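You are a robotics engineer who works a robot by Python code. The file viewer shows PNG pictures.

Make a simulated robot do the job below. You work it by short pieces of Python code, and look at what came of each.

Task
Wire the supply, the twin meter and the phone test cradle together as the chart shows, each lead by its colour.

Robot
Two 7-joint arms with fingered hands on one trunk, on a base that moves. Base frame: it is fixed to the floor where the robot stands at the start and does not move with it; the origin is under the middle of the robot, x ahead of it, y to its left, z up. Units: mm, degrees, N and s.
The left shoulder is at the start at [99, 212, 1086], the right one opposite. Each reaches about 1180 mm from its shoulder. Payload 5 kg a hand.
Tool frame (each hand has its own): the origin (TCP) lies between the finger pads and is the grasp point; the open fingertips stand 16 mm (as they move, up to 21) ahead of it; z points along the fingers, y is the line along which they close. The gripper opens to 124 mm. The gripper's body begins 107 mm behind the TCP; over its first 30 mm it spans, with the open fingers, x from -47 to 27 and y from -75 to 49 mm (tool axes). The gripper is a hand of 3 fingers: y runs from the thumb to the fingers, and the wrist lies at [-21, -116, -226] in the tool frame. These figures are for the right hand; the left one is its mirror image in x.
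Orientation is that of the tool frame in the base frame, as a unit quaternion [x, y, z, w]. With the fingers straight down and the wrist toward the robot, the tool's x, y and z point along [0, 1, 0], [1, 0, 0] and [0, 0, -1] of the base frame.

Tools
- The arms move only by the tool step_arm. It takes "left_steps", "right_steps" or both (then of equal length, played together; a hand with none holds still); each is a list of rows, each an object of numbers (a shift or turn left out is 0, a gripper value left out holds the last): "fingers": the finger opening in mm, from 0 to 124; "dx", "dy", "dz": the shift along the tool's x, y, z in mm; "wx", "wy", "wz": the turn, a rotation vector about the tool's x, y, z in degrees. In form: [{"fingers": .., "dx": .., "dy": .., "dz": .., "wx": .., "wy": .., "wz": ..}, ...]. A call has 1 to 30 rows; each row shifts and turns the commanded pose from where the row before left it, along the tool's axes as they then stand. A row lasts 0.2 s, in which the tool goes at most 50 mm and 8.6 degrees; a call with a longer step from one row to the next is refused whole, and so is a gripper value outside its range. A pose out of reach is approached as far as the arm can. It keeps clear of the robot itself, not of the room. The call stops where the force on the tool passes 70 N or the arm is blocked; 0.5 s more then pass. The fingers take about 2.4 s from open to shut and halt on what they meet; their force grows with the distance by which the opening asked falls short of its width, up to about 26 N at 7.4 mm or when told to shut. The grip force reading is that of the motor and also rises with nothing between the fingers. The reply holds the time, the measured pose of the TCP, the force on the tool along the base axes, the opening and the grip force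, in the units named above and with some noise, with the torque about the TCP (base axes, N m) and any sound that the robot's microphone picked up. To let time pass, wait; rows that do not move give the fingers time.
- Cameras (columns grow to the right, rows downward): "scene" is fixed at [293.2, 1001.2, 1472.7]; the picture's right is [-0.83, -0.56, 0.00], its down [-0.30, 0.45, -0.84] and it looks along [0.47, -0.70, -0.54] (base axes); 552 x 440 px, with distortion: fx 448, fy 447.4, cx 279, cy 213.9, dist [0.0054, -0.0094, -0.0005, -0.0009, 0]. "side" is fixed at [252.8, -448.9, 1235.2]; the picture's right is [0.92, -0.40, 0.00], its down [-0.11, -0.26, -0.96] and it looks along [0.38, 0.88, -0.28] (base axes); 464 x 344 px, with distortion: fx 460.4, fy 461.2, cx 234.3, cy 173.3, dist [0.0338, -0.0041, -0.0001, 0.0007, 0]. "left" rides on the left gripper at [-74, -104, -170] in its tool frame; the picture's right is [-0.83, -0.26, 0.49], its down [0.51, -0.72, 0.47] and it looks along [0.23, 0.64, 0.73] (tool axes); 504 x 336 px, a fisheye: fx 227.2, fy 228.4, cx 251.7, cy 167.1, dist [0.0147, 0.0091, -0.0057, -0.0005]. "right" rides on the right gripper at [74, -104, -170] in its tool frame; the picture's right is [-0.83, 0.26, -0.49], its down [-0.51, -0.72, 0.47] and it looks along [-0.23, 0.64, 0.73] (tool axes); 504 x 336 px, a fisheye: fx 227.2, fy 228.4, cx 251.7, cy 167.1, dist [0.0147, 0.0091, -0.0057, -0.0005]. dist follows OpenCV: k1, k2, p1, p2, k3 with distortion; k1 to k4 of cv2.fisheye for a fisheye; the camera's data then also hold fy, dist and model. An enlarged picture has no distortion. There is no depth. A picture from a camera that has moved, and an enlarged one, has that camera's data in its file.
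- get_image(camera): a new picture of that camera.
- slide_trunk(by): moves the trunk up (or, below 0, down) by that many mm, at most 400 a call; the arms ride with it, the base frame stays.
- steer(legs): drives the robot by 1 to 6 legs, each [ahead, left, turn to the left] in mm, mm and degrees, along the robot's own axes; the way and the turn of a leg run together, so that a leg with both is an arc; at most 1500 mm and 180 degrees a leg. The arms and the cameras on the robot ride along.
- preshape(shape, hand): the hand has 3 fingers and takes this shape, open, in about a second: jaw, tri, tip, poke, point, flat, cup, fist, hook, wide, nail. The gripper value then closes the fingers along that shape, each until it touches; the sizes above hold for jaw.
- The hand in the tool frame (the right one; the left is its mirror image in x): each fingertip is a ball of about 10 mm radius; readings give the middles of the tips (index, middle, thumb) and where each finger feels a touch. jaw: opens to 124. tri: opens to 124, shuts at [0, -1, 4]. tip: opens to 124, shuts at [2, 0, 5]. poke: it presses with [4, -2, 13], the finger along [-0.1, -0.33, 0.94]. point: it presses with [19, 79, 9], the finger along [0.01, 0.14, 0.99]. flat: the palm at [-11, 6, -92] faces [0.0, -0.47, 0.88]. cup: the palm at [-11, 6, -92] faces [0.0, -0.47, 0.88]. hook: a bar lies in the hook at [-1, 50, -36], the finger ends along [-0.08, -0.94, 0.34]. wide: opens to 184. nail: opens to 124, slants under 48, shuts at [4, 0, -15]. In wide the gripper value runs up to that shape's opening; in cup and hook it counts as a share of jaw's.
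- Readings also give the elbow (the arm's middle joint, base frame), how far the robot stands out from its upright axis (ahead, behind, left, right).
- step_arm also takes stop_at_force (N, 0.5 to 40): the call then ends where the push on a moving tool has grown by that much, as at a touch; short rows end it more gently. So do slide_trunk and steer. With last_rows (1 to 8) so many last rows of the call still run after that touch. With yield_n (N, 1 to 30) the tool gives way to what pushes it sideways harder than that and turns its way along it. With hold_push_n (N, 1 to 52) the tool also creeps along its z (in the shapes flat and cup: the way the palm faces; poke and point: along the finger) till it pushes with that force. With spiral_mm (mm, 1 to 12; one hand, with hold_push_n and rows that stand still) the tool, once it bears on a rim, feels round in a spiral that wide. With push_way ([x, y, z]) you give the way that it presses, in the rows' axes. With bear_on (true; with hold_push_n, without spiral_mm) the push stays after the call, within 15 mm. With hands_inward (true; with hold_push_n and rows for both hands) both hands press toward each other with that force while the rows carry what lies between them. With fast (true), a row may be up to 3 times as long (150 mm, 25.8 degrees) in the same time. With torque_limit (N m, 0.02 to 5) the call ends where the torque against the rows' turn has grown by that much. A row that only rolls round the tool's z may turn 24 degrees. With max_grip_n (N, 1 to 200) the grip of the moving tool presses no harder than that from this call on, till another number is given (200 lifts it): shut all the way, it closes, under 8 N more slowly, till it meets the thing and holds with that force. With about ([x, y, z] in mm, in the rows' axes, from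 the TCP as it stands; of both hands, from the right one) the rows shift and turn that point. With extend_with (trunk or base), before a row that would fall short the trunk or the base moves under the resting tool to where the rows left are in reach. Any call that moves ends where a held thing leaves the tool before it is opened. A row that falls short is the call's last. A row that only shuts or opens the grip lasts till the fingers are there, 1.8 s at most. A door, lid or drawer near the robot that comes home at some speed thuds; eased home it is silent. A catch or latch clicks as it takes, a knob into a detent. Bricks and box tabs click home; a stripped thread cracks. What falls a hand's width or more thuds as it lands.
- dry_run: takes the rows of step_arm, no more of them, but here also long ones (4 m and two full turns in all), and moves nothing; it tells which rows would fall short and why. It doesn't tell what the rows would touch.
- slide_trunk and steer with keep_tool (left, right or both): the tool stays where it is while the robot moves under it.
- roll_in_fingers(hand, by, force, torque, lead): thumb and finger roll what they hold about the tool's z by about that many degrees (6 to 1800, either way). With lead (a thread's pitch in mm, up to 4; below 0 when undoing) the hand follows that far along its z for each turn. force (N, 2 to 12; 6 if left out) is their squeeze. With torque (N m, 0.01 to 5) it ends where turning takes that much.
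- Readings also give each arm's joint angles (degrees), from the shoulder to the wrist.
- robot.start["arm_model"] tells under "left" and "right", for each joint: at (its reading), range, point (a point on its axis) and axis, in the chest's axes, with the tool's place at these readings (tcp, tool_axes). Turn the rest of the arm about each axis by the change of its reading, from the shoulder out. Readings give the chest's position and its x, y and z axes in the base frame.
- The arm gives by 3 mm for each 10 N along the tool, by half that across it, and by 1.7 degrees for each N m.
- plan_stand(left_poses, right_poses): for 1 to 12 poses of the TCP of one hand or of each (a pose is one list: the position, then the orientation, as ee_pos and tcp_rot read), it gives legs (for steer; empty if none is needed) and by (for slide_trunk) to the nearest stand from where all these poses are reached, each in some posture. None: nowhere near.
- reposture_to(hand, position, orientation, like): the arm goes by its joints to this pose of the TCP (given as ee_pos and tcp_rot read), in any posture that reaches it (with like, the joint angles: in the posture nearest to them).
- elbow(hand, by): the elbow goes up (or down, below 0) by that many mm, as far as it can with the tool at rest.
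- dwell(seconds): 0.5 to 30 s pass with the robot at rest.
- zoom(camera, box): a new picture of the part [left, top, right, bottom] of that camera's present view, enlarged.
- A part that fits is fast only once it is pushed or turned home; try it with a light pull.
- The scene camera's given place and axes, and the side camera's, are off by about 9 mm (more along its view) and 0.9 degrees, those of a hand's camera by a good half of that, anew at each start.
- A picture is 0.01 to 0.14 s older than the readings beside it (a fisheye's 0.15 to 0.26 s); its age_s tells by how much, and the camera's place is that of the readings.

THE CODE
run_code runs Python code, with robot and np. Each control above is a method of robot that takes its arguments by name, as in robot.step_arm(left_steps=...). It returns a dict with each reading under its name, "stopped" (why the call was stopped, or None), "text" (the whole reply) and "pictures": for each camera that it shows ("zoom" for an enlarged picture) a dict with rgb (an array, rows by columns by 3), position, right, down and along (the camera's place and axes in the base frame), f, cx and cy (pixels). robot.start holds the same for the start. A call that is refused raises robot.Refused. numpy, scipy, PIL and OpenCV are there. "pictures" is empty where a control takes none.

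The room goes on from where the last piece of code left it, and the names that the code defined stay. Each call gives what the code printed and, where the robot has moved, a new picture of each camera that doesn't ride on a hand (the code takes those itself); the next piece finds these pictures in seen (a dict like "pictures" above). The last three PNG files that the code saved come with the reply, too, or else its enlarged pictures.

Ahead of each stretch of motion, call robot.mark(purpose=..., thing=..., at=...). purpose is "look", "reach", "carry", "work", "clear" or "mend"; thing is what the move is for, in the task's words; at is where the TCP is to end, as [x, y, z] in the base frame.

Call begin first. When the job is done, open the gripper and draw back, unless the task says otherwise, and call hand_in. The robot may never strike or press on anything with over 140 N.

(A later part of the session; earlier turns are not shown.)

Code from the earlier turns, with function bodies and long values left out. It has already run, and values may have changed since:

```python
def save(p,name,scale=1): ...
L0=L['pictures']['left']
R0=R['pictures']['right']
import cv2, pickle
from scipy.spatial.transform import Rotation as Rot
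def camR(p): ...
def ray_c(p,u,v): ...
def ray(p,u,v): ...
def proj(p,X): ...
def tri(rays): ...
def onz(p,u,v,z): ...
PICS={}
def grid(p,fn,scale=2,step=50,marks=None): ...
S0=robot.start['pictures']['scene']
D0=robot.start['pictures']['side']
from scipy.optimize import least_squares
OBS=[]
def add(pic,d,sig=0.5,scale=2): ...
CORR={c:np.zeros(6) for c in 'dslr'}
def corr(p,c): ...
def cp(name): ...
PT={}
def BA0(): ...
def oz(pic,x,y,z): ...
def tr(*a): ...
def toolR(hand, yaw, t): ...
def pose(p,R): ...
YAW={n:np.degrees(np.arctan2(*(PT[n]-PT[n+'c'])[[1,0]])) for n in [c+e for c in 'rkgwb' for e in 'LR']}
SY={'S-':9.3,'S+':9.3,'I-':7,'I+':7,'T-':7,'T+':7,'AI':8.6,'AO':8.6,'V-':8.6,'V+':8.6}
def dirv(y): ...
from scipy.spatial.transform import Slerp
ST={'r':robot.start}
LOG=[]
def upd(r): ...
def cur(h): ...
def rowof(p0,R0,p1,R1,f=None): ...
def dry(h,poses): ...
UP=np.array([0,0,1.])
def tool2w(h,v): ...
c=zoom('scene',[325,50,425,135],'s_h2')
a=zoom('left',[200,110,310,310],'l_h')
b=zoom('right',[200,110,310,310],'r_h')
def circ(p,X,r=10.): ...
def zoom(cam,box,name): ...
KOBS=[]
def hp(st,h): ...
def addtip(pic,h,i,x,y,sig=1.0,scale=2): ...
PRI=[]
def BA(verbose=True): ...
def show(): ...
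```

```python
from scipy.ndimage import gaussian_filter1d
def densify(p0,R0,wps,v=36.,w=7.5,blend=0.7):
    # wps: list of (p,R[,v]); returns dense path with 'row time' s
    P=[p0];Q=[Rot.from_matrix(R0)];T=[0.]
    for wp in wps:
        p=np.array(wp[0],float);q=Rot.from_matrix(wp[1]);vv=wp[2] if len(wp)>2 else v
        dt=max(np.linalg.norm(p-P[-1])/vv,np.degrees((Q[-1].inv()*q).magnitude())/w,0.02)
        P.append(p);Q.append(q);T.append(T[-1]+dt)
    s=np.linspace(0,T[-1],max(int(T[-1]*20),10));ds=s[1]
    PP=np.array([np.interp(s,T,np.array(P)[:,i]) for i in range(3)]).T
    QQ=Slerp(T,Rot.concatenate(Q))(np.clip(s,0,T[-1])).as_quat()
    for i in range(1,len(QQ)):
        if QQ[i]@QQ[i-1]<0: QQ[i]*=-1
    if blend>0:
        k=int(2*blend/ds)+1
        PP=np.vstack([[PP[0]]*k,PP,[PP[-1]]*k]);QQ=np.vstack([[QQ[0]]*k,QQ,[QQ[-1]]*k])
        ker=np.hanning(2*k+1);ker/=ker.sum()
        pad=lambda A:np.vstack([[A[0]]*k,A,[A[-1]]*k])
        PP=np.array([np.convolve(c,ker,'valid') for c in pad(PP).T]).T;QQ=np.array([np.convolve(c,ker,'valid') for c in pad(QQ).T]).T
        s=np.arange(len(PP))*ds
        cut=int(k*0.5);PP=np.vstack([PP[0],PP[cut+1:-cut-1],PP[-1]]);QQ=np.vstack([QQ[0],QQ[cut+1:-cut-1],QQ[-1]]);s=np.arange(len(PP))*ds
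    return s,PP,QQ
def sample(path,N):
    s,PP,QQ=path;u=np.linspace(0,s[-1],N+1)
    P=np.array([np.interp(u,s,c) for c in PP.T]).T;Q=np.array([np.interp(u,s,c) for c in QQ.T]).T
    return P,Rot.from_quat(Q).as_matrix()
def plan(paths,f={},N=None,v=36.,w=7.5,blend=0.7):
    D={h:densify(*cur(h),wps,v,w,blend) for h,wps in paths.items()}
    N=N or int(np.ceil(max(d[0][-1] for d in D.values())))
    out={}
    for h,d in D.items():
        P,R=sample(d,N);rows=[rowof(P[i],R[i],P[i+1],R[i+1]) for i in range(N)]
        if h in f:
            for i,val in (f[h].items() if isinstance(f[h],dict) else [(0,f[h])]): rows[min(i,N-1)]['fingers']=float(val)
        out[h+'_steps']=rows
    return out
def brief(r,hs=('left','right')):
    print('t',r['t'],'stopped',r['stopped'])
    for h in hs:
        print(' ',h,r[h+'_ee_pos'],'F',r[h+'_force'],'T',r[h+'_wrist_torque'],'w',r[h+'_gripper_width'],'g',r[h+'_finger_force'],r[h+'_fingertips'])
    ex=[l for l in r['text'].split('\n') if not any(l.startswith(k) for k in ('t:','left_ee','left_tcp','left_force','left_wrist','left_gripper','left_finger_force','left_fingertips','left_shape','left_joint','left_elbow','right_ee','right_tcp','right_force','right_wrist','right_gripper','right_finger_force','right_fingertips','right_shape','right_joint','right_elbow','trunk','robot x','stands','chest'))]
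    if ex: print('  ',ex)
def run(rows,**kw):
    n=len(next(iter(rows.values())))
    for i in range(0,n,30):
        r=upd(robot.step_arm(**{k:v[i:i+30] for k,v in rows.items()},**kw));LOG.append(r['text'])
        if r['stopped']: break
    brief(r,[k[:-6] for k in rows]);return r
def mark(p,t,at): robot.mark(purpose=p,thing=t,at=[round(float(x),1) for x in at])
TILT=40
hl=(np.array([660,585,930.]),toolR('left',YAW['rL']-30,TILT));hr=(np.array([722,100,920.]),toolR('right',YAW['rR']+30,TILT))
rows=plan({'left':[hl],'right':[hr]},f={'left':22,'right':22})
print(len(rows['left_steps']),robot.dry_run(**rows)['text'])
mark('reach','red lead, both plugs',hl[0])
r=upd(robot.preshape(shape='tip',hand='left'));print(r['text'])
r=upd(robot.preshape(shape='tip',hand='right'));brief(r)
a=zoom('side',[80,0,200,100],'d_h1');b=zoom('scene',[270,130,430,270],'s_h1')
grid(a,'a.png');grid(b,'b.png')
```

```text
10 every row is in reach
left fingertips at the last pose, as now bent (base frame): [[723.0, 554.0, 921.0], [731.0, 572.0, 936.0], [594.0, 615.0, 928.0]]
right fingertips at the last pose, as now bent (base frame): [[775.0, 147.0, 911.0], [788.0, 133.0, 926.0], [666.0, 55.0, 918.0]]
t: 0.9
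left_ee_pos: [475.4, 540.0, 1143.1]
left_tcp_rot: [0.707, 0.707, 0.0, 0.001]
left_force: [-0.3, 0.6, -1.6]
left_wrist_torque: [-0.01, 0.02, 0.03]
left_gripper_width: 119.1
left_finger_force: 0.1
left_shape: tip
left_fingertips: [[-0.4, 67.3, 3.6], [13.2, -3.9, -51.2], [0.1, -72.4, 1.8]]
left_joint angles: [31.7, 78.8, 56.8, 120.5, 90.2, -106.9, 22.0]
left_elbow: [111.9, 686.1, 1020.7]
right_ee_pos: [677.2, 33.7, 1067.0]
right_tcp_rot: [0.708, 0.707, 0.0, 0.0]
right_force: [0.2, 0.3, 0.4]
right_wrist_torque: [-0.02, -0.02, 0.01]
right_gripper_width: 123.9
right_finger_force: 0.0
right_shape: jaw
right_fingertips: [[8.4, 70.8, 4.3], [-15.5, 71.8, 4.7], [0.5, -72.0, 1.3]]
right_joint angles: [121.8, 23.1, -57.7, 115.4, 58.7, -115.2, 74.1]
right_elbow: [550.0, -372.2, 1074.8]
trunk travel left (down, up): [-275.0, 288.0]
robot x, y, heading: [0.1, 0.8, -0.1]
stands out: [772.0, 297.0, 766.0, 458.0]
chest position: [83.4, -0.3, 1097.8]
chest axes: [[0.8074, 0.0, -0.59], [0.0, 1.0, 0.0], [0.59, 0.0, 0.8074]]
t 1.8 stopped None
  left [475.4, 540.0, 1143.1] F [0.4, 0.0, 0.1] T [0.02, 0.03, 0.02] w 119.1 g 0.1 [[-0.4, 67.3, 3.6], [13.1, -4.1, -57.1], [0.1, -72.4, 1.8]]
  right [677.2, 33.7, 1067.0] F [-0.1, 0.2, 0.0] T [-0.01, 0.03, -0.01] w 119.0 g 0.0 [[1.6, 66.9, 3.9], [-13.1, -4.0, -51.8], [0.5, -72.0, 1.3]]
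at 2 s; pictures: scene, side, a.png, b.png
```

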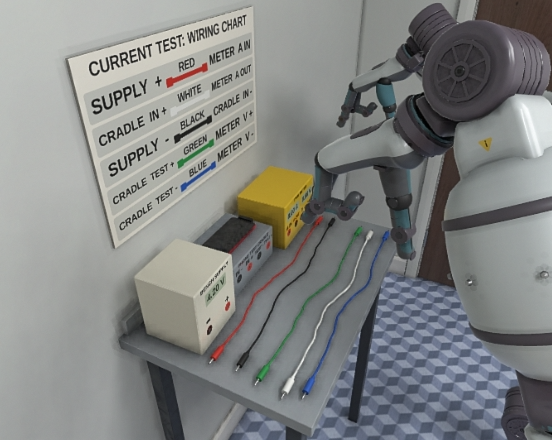

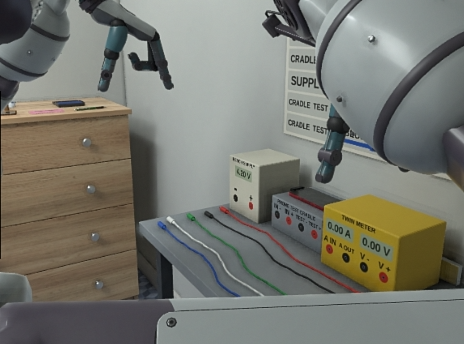

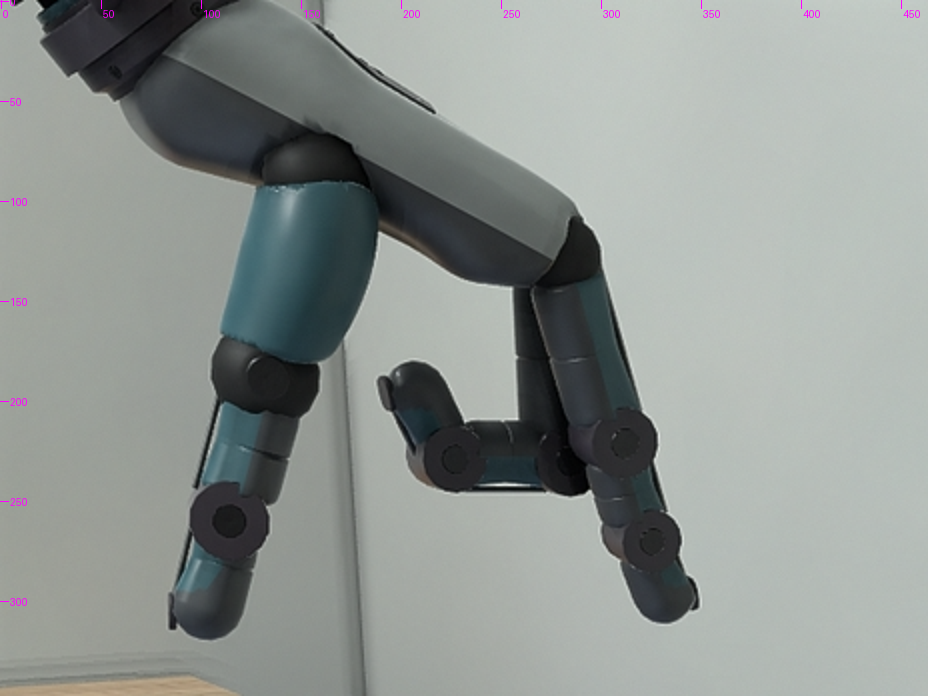

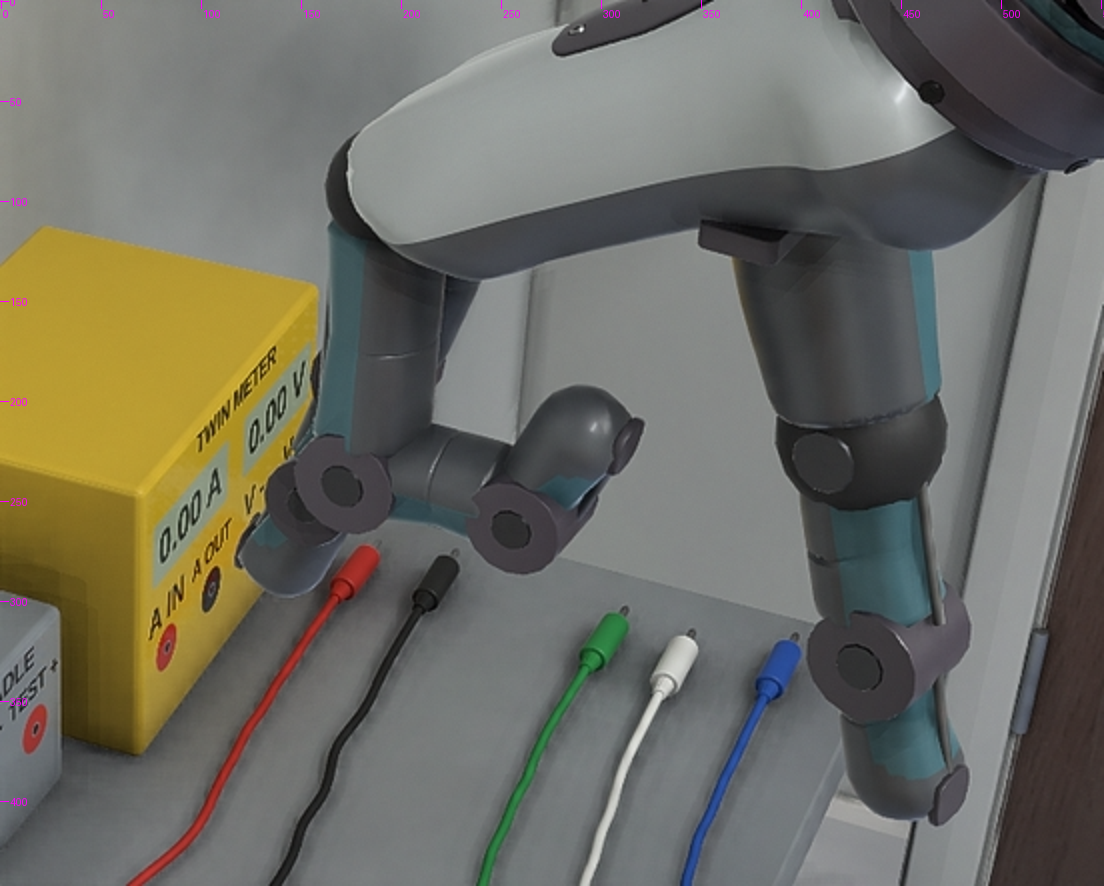

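```python
rows=plan({'left':[hl],'right':[hr]},f={'left':22,'right':22})
r=run(rows)
def snap(cam,name):
    p=robot.get_image(camera=cam)['pictures'][cam];p['st']=ST['r'];PICS[name]=p;return p
a=snap('left','l_f1');b=snap('right','r_f1');save(a,'a.png',2);save(b,'b.png',2)
for h,n in (('left','l_f1'),('right','r_f1')):
    p,R=cur(h);print(R.T@(PICS[n]['position']-p),np.degrees(Rot.from_matrix(camR(PICS[n])@R).as_rotvec()))
    p,R=hp(robot.start,h);print(np.degrees(Rot.from_matrix(camR(PICS[n[0]+'_h'])@R).as_rotvec()))
print(r['text'])
```

```text
t 4.3 stopped None
  left [658.2, 585.6, 929.9] F [-0.6, 0.0, 0.0] T [-0.01, -0.02, -0.02] w 21.3 g 0.1 [[-1.9, 19.6, 4.7], [13.3, -5.0, -56.6], [0.0, -20.7, 3.1]]
  right [720.7, 101.3, 919.7] F [0.2, -0.3, -0.5] T [0.0, 0.0, -0.04] w 22.3 g 0.2 [[3.4, 11.7, 3.2], [-13.3, -4.3, -59.2], [0.7, -14.8, 1.2]]
   ["left joints allow a turn about the tool's z of: [200.0, -50.0]", "right joints allow a turn about the tool's z of: [120.0, -210.0]"]
[ -74.13 -102.68 -170.49] [ 31.97  48.98 144.2 ]
[ 31.77  48.76 144.16]
[  72.56 -103.84 -169.03] [  31.8   -48.92 -144.41]
[  31.74  -48.9  -144.13]
t: 4.3
left_ee_pos: [658.2, 585.6, 929.9]
left_tcp_rot: [0.784, 0.517, 0.284, -0.192]
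left_force: [-0.6, 0.0, 0.0]
left_wrist_torque: [-0.01, -0.02, -0.02]
left_gripper_width: 21.3
left_finger_force: 0.1
left_shape: tip
left_fingertips: [[-1.9, 19.6, 4.7], [13.3, -5.0, -56.6], [0.0, -20.7, 3.1]]
left_joint angles: [17.1, 80.2, 29.1, 122.9, 49.1, -67.0, -4.8]
left_elbow: [109.2, 685.9, 1014.2]
right_ee_pos: [720.7, 101.3, 919.7]
right_tcp_rot: [0.408, 0.845, -0.153, 0.309]
right_force: [0.2, -0.3, -0.5]
right_wrist_torque: [0.0, 0.0, -0.04]
right_gripper_width: 22.3
right_finger_force: 0.2
right_shape: tip
right_fingertips: [[3.4, 11.7, 3.2], [-13.3, -4.3, -59.2], [0.7, -14.8, 1.2]]
right_joint angles: [131.5, 16.2, -93.0, 113.1, 42.5, -95.2, 43.5]
right_elbow: [565.0, -315.5, 1127.4]
left joints allow a turn about the tool's z of: [200.0, -50.0]
right joints allow a turn about the tool's z of: [120.0, -210.0]
trunk travel left (down, up): [-275.0, 288.0]
robot x, y, heading: [0.1, 0.8, -0.1]
stands out: [765.0, 297.0, 771.0, 378.0]
chest position: [82.9, -1.0, 1099.2]
chest axes: [[0.808, 0.0001, -0.5892], [0.0, 1.0, 0.0001], [0.5892, -0.0001, 0.808]]
at 4 s; pictures: scene, side, a.png, b.png
```

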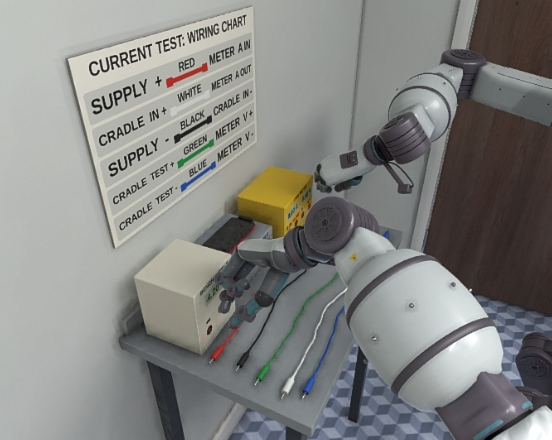

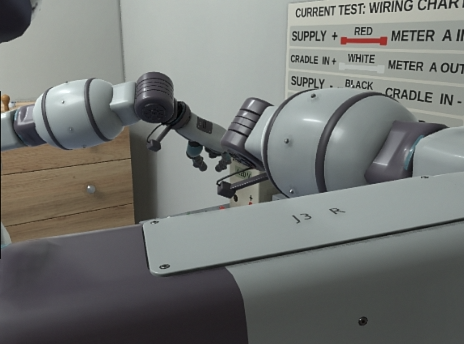

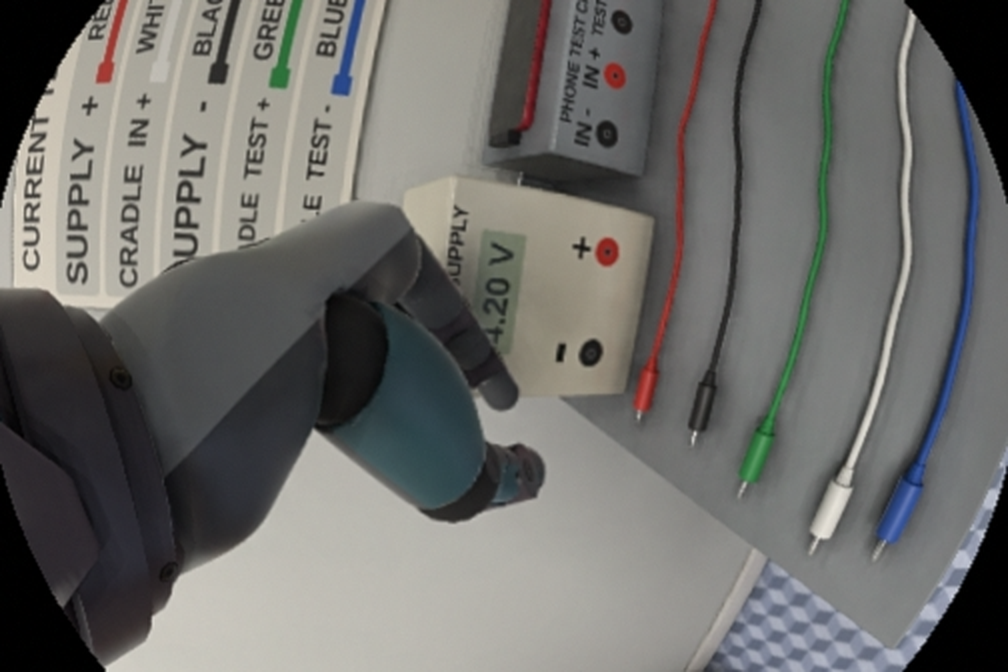

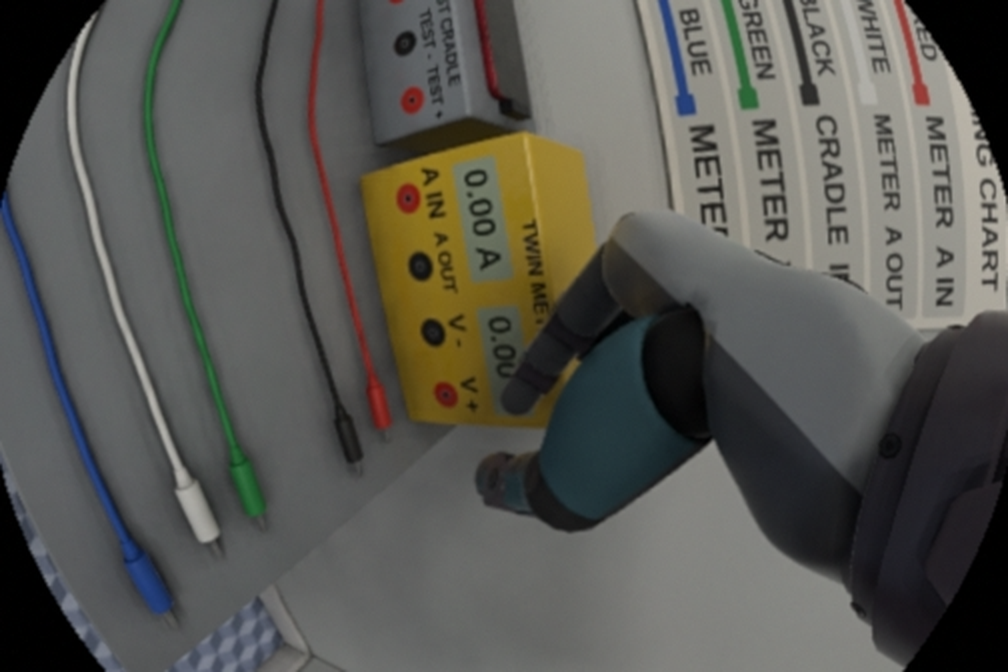

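```python
NOM={'left':dict(L0),'right':dict(R0),'scene':dict(S0),'side':dict(D0)}
LET={'left':'l','right':'r','scene':'s','side':'d'}
def nowcam(cam):
    if cam in ('scene','side'): return corr(NOM[cam],CORR[LET[cam]])
    p0,R0_=hp(robot.start,cam);p,R=cur(cam);q=dict(NOM[cam]);M=R@R0_.T
    q['position']=p+M@(NOM[cam]['position']-p0)
    for k in ('right','down','along'): q[k]=M@NOM[cam][k]
    return corr(q,CORR[LET[cam]])
def zoom_at(cam,X,name,half=None):
    c=nowcam(cam);u,v=proj(c,X);H,W=NOM[cam]['rgb'].shape[:2];half=half or W/12.
    hv=half*(H/W if cam in('scene','side') else 1)
    u=np.clip(u,half,W-half);v=np.clip(v,hv,H-hv)
    return zoom(cam,[u-half,v-hv,u+half,v+hv],name)
def find_sock(name,X,yaw,rad=11.):
    # rectify the panel plane round the predicted socket and find the centre of the disc
    p=cp(name);u=np.cross(UP,dirv(yaw));g=np.arange(-17,17.01,0.2)
    A,B=np.meshgrid(g,g);W=X+A[...,None]*u+B[...,None]*UP
    c=(W-p['position'])@camR(p).T;mx=(p['f']*c[...,0]/c[...,2]+p['cx']).astype('f4');my=(p['f']*c[...,1]/c[...,2]+p['cy']).astype('f4')
    H,Wd=p['rgb'].shape[:2]
    if mx.min()<0 or my.min()<0 or mx.max()>Wd-1 or my.max()>H-1: return None
    im=cv2.remap(np.asarray(p['rgb']).astype('f4'),mx,my,cv2.INTER_LINEAR)
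    rr=np.hypot(A,B);fg=np.median(im[(rr>5.5)&(rr<7)],0);bg=np.median(im[(rr>14)&(B<5)],0)
    m=((im-bg)@(fg-bg)/((fg-bg)@(fg-bg))>0.5).astype('uint8')
    cs,_=cv2.findContours(m,cv2.RETR_EXTERNAL,cv2.CHAIN_APPROX_NONE);cn=max(cs,key=cv2.contourArea)[:,0]*0.2-17
    so=least_squares(lambda x:np.hypot(cn[:,0]-x[0],cn[:,1]-x[1])-x[2],[0,0,10],loss='cauchy',f_scale=0.3)
    a,b,r_=so.x;return proj(p,X+a*u+b*UP),so.x,np.median(np.abs(so.fun))
def obs_socks(cam,socks,tag,addit=True):
    for s in socks:
        n=LET[cam]+'_'+tag+s;zoom_at(cam,PT[s],n);res=find_sock(n,PT[s],SY[s])
        print(cam,s,None if res is None else (res[1],round(res[2],2)))
        if res is not None and res[2]<0.25 and addit: OBS.append((n,s,res[0][0],res[0][1],0.6))
obs_socks('left',['S-','S+','I-','I+'],'v1');obs_socks('right',['T-','T+','AI','AO','V-','V+'],'v1')
a=zoom('left',[305,160,395,260],'l_v1p');b=zoom('right',[105,175,205,280],'r_v1p')
pl=[c+e for c in 'rkgwb' for e in 'LR']
grid(a,'a.png',marks=[proj(cp('l_v1p'),PT[n+k]) for n in pl if n[1]=='L' for k in ('','c')]);grid(b,'b.png',marks=[proj(cp('r_v1p'),PT[n+k]) for n in pl if n[1]=='R' for k in ('','c')])
c=zoom_at('scene',tool2w('left',[0,0,-25]),'s_v1h');grid(c,'c.png',marks=sum([circ(cp('s_v1h'),tool2w('left',v)) for v in ST['r']['left_fingertips']],[]))
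```

```text
left S- (array([-0.79,  2.18,  9.31]), np.float64(0.05))
left S+ (array([-0.12,  1.72,  9.26]), np.float64(0.05))
left I- (array([0.63, 1.07, 9.36]), np.float64(0.05))
left I+ (array([1.1 , 0.85, 9.29]), np.float64(0.04))
right T- (array([-1.34, -6.67,  9.77]), np.float64(0.05))
right T+ (array([-1.96, -5.92,  9.69]), np.float64(0.05))
right AI (array([-3.06, -4.93,  9.6 ]), np.float64(0.05))
right AO (array([-3.34, -4.25,  9.5 ]), np.float64(0.05))
right V- (array([-3.71, -3.44,  9.51]), np.float64(0.05))
right V+ (array([-3.93, -2.76,  9.51]), np.float64(0.05))
at 4 s; pictures: a.png, b.png, c.png
```

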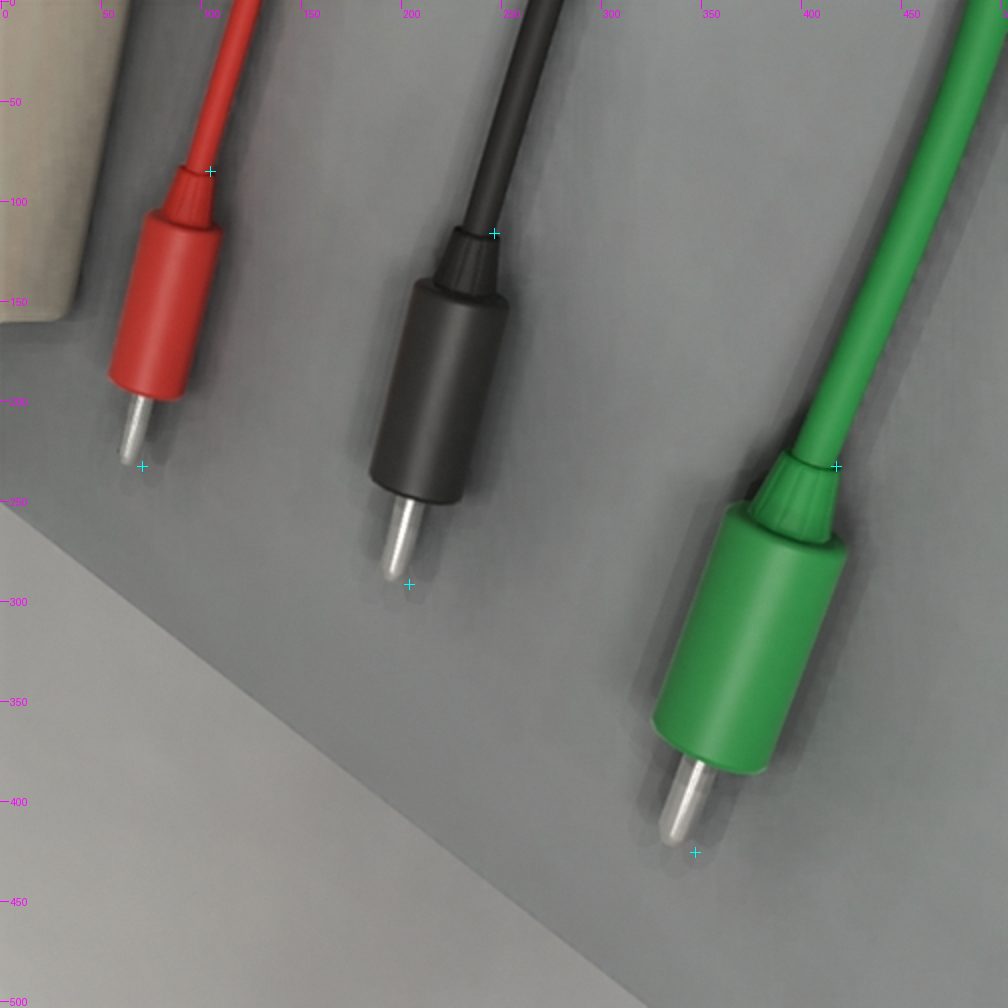

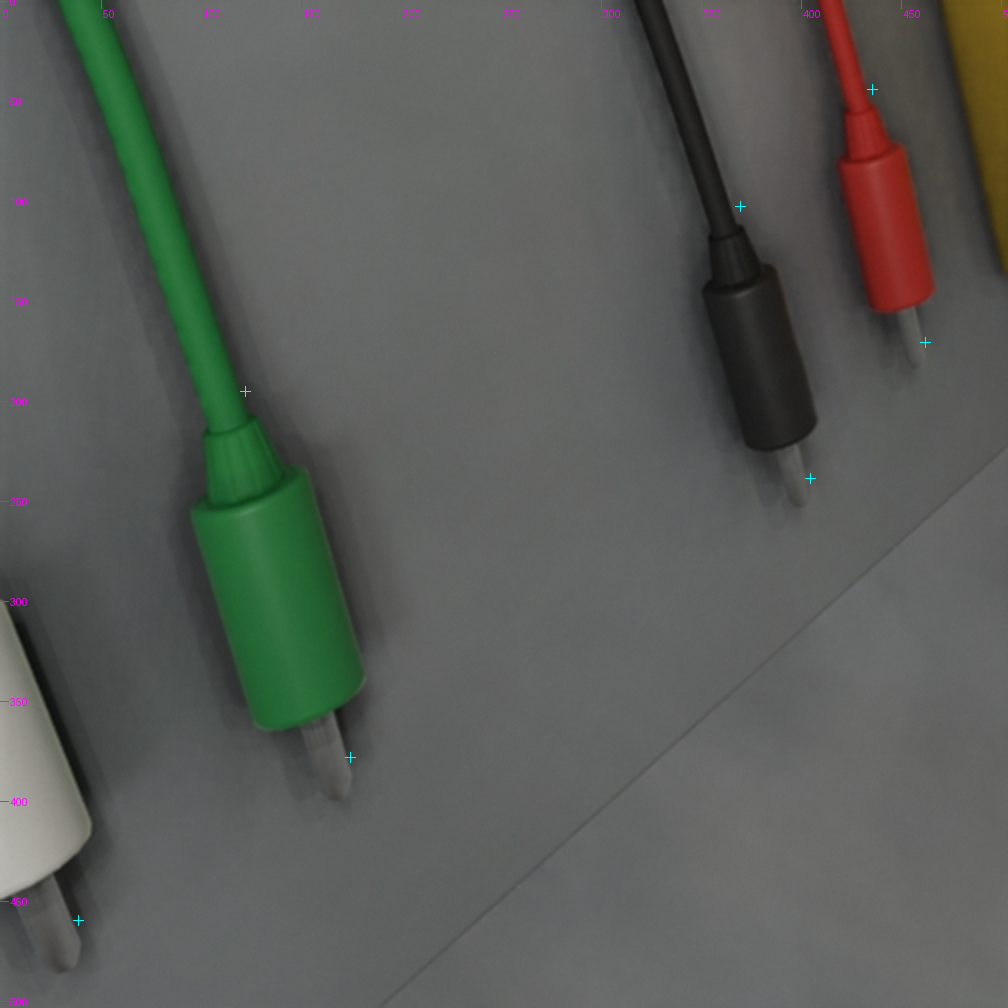

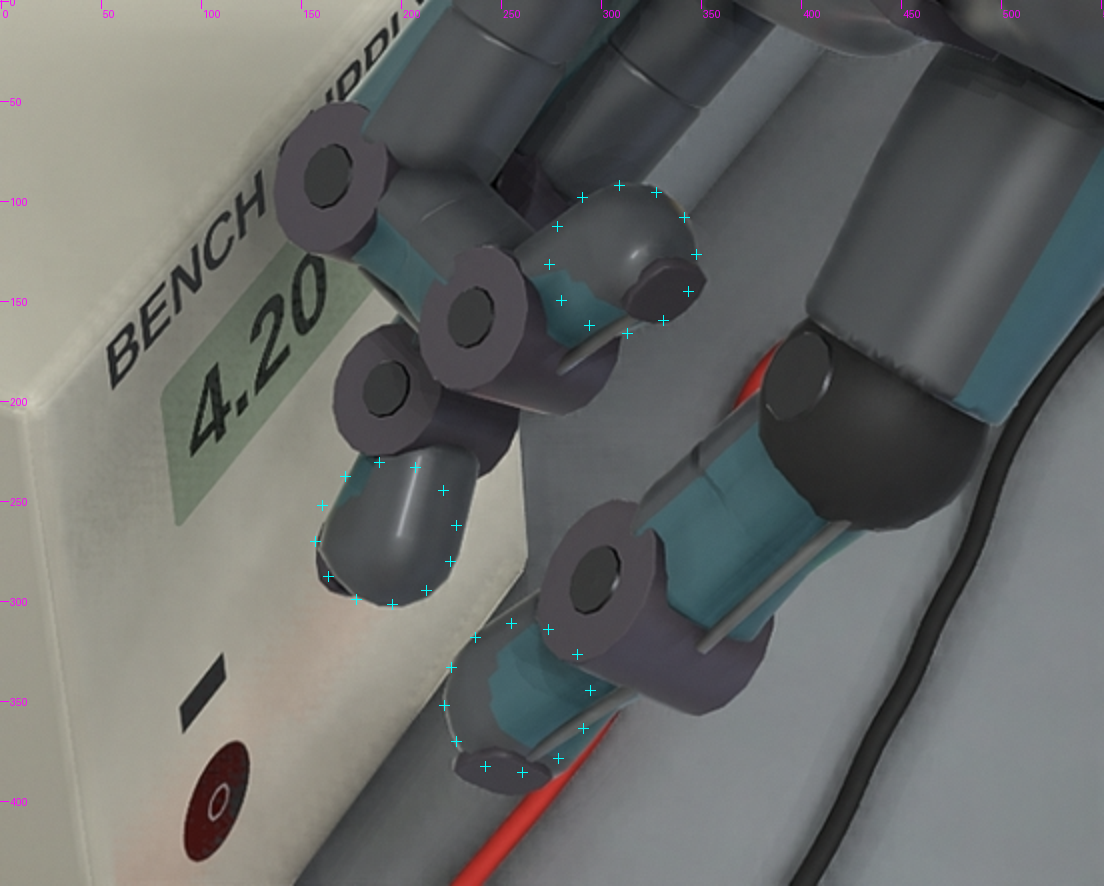

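```python
add('l_v1p',{'rL':(126,463),'rLc':(198,170),'kL':(391,579),'kLc':(476,233),'gL':(670,844),'gLc':(812,461)},2)
add('r_v1p',{'rR':(916,367),'rRc':(860,110),'kR':(801,505),'kRc':(727,232),'gR':(339,798),'gRc':(230,424),'wR':(67,970)},2)
addtip('s_v1h','left',0,385,538,.7);addtip('s_v1h','left',1,624,255,.7);addtip('s_v1h','left',2,521,700,1)
BA();show()
a=zoom_at('left',tool2w('left',[0,0,4]),'l_v1h');b=zoom_at('right',tool2w('right',[0,0,4]),'r_v1h');c=zoom_at('scene',tool2w('right',[0,0,-25]),'s_v1hr')
for n,h,fn in (('l_v1h','left','a.png'),('r_v1h','right','b.png'),('s_v1hr','right','c.png')):
    grid(PICS[n],fn,marks=sum([circ(cp(n),tool2w(h,v)) for v in ST['r'][h+'_fingertips']],[]))
```

```text
rms 0.5275389386070543
d_h ('left', 2) [-0.93 -1.03]
d_h ('left', 0) [0.3  0.41]
d_h ('left', 1) [-0.82 -0.49]
s_h ('left', 2) [1.62 0.21]
s_h ('left', 1) [ 0.75 -0.15]
s_h ('left', 0) [-2.38 -0.34]
s_h2 ('right', 0) [-0.09  0.22]
s_h2 ('right', 1) [-0.68 -1.44]
l_h ('left', 0) [0.08 0.38]
l_h ('left', 1) [-0.18  0.3 ]
l_h ('left', 2) [-2.51 -2.7 ]
r_h ('right', 0) [-0.87  0.7 ]
r_h ('right', 1) [-1.04  0.41]
r_h ('right', 2) [-1.17 -2.2 ]
s_v1h ('left', 0) [ 0.55 -0.7 ]
s_v1h ('left', 1) [0.19 0.58]
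s_v1h ('left', 2) [-0.18 -0.36]
sd [0.57 0.41 0.58]
{'d': array([ 1.31, -6.63, -7.52, -0.15,  0.68,  0.  ]), 's': array([  9.52, -11.66,   2.84,  -0.51,   0.06,  -0.07]), 'l': array([-3.31,  2.11, -5.51,  0.42,  0.17, -0.16]), 'r': array([ 0.96, -0.59, -4.92,  0.23, -0.71,  0.2 ])}
{('l', 0.0): array([-0.31, -0.08,  0.45,  0.05, -0.06,  0.12]), ('l', 4.3): array([ 0.22,  0.13, -0.52, -0.02,  0.07, -0.13]), ('r', 0.0): array([-0.39,  0.73, -0.03, -0.07, -0.1 , -0.34]), ('r', 4.3): array([ 0.42, -0.75, -0.03,  0.09,  0.06,  0.35])}
S- [721.48 575.8  839.07]
S+ [732.61 508.74 839.14]
I- [763.93 431.01 839.05]
I+ [769.45 387.24 839.01]
T- [774.79 343.59 839.13]
T+ [780.33 299.96 839.11]
AI [767.77 228.26 839.37]
AO [774.54 184.78 839.21]
V- [781.23 141.23 839.28]
V+ [787.98  97.79 839.21]
rL [691.55 616.48 805.03] [697.42 567.06 805.37] 49.8 96.8
rR [760.02  69.92 804.87] [753.03 118.7  805.92] 49.3 -81.8
kL [641.47 601.91 805.06] [648.89 552.72 805.53] 49.7 98.6
kR [728.24  57.86 805.13] [719.69 106.81 806.3 ] 49.7 -80.1
gL [596.09 605.31 805.2 ] [600.5  555.77 805.74] 49.7 95.1
gR [648.84  56.99 805.24] [643.31 106.38 806.35] 49.7 -83.6
wL [542.88 602.42 805.18] [549.23 553.09 806.16] 49.8 97.3
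wR [618.84  56.93 805.42] [611.71 106.45 806.59] 50.0 -81.8
bL [513.66 582.41 805.15] [519.56 532.73 805.75] 50.0 96.8
bR [582.43  36.02 805.34] [575.68  85.33 806.32] 49.8 -82.2
S- S+ 67.97077370706968 9.428181154687124
I- T+ 132.06593999149555 7.132487223648042
AI V+ 132.02275927619124 8.803263789166735
at 4 s; pictures: a.png, b.png, c.png
```

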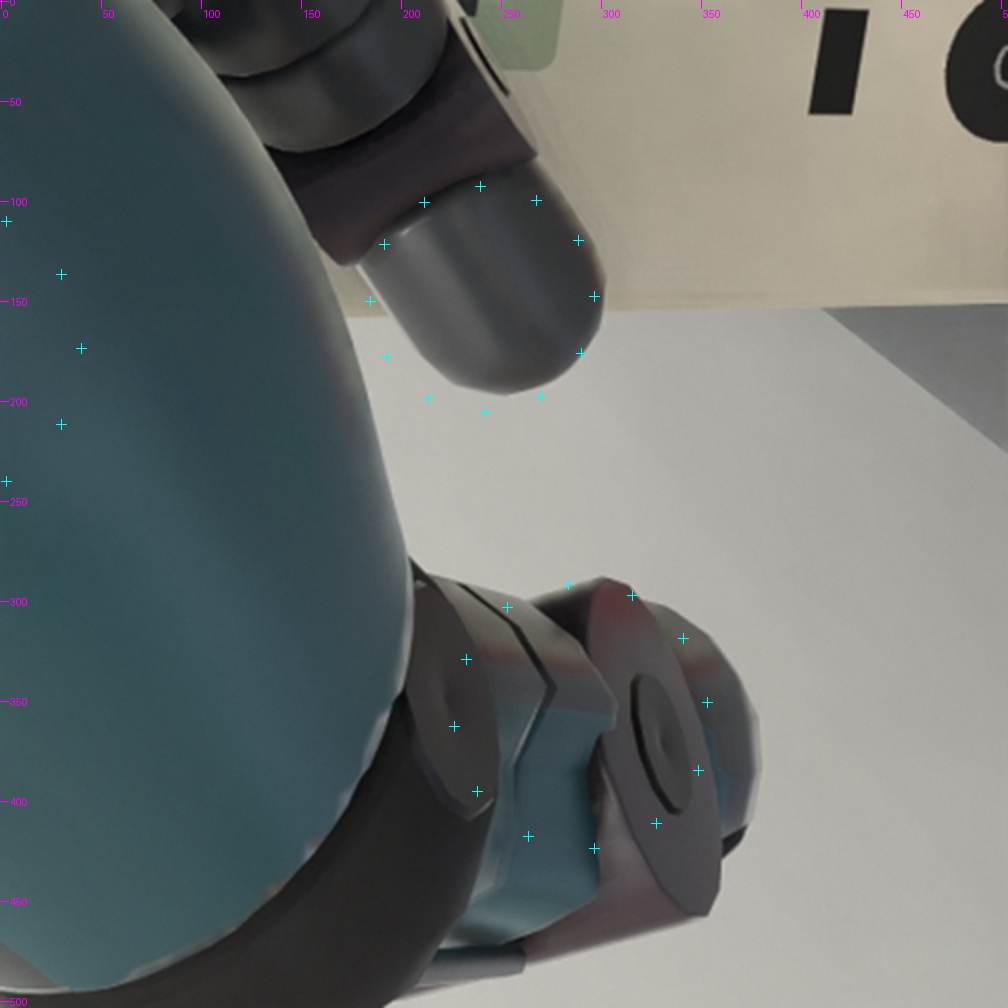

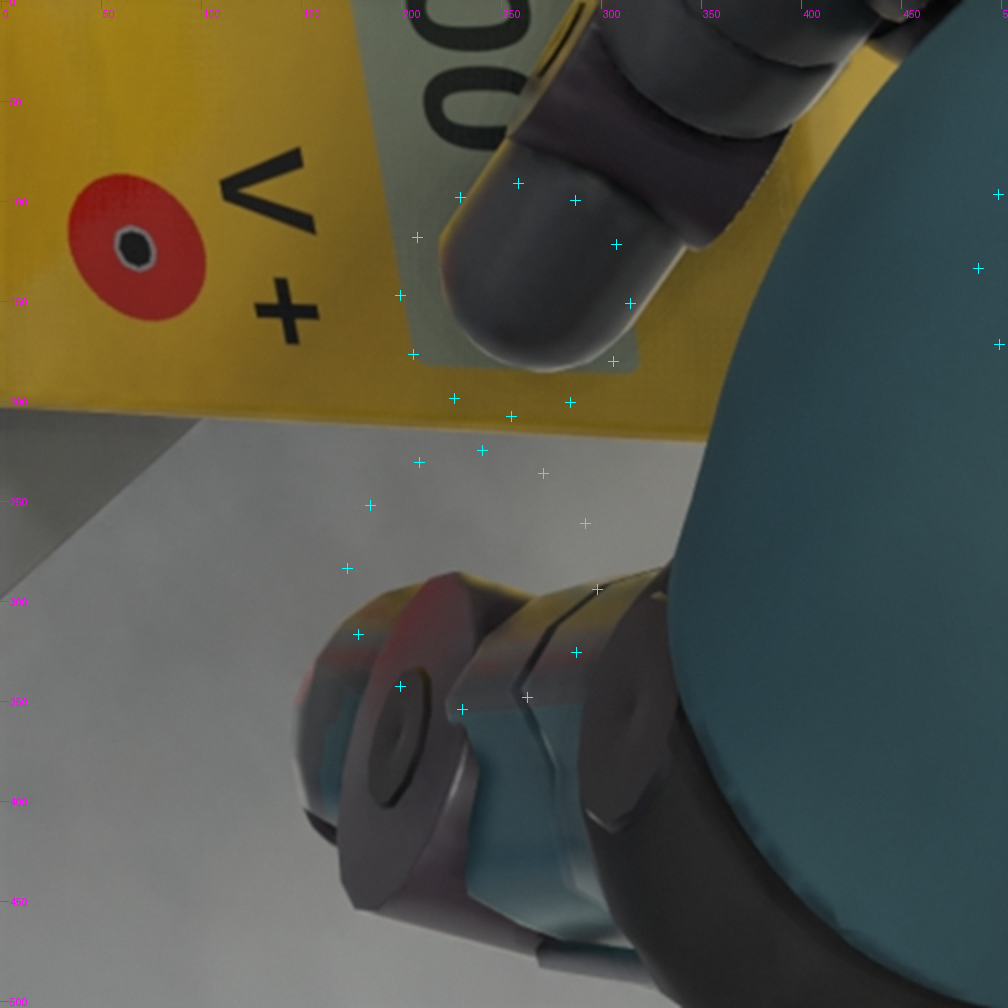

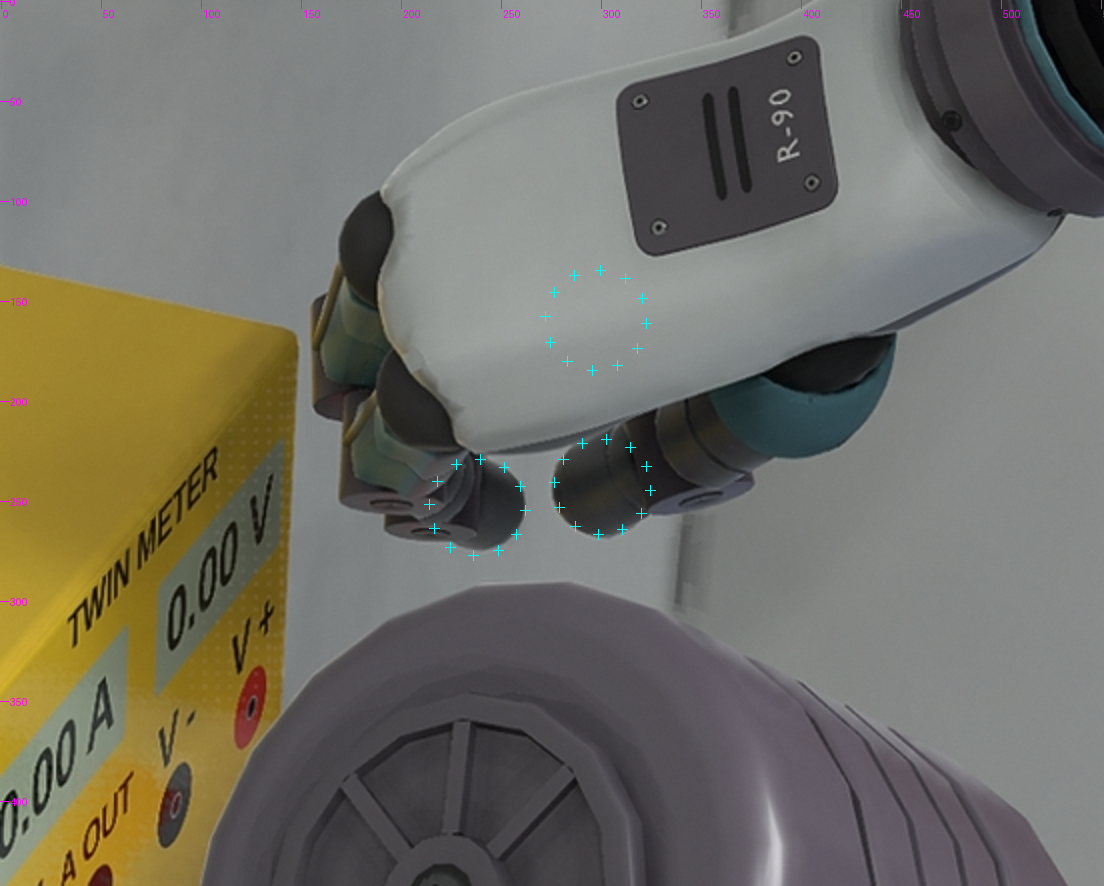

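```python
r=upd(robot.dwell(seconds=0.5));brief(r);print(r['left_tcp_rot'],r['right_tcp_rot'])
obs_socks('left',['S-','S+','I-','I+'],'v2',False);obs_socks('right',['T-','T+','AI','AO','V-','V+'],'v2',False)
a=zoom_at('left',tool2w('left',[0,0,4]),'l_v2h');b=zoom_at('right',tool2w('right',[0,0,4]),'r_v2h');c=zoom_at('scene',tool2w('right',[0,0,-25]),'s_v2hr')
for n,h,fn in (('l_v2h','left','a.png'),('r_v2h','right','b.png'),('s_v2hr','right','c.png')):
    grid(PICS[n],fn,marks=sum([circ(cp(n),tool2w(h,v)) for v in ST['r'][h+'_fingertips']],[]))
for h,n in (('left','l_v2h'),('right','r_v2h')):
    p,R=cur(h);print(R.T@(PICS[n]['position']-p),np.degrees(Rot.from_matrix(camR(PICS[n])@R).as_rotvec()),PICS[n]['position'],PICS[n[0]+'_v1h']['position'])
```

```text
t 4.8 stopped None
  left [658.5, 585.9, 929.7] F [-0.5, 0.4, 0.7] T [0.01, -0.01, 0.03] w 20.7 g 0.1 [[-2.1, 20.2, 5.0], [13.0, -4.2, -55.6], [0.3, -21.8, 4.4]]
  right [720.5, 101.6, 919.8] F [0.7, -0.1, -0.2] T [-0.02, -0.02, -0.01] w 20.7 g 0.1 [[1.5, 19.5, 5.6], [-13.3, -3.5, -57.0], [-0.2, -22.3, 3.4]]
   ['left_mean force: [-0.06, 0.06, 0.05]', 'right_mean force: [-0.19, 0.04, -0.12]']
[0.784, 0.518, 0.286, -0.19] [0.409, 0.846, -0.152, 0.308]
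left S- (array([-0.11, -0.68,  9.48]), np.float64(0.04))
left S+ (array([-0.34, -0.52,  9.43]), np.float64(0.05))
left I- (array([-0.57, -0.38,  9.51]), np.float64(0.06))
left I+ (array([-0.72, -0.27,  9.45]), np.float64(0.05))
right T- (array([-1.68,  2.39,  9.35]), np.float64(0.05))
right T+ (array([-1.51,  2.15,  9.39]), np.float64(0.05))
right AI (array([-1.15,  1.4 ,  9.45]), np.float64(0.04))
right AO (array([-1.22,  1.2 ,  9.42]), np.float64(0.04))
right V- (array([-1.18,  0.76,  9.43]), np.float64(0.04))
right V+ (array([-1.5 ,  0.51,  9.49]), np.float64(0.04))
[ -73.68 -102.5  -170.89] [ 31.75  48.82 144.13] [ 499.1  472.8 1013. ] [ 499.1  472.3 1013.3]
[  72.66 -103.94 -168.8 ] [  31.88  -48.9  -144.32] [ 537.4  166.5 1002.5] [ 537.5  166.5 1002.2]
at 5 s; pictures: scene, side, a.png, b.png, c.png
```

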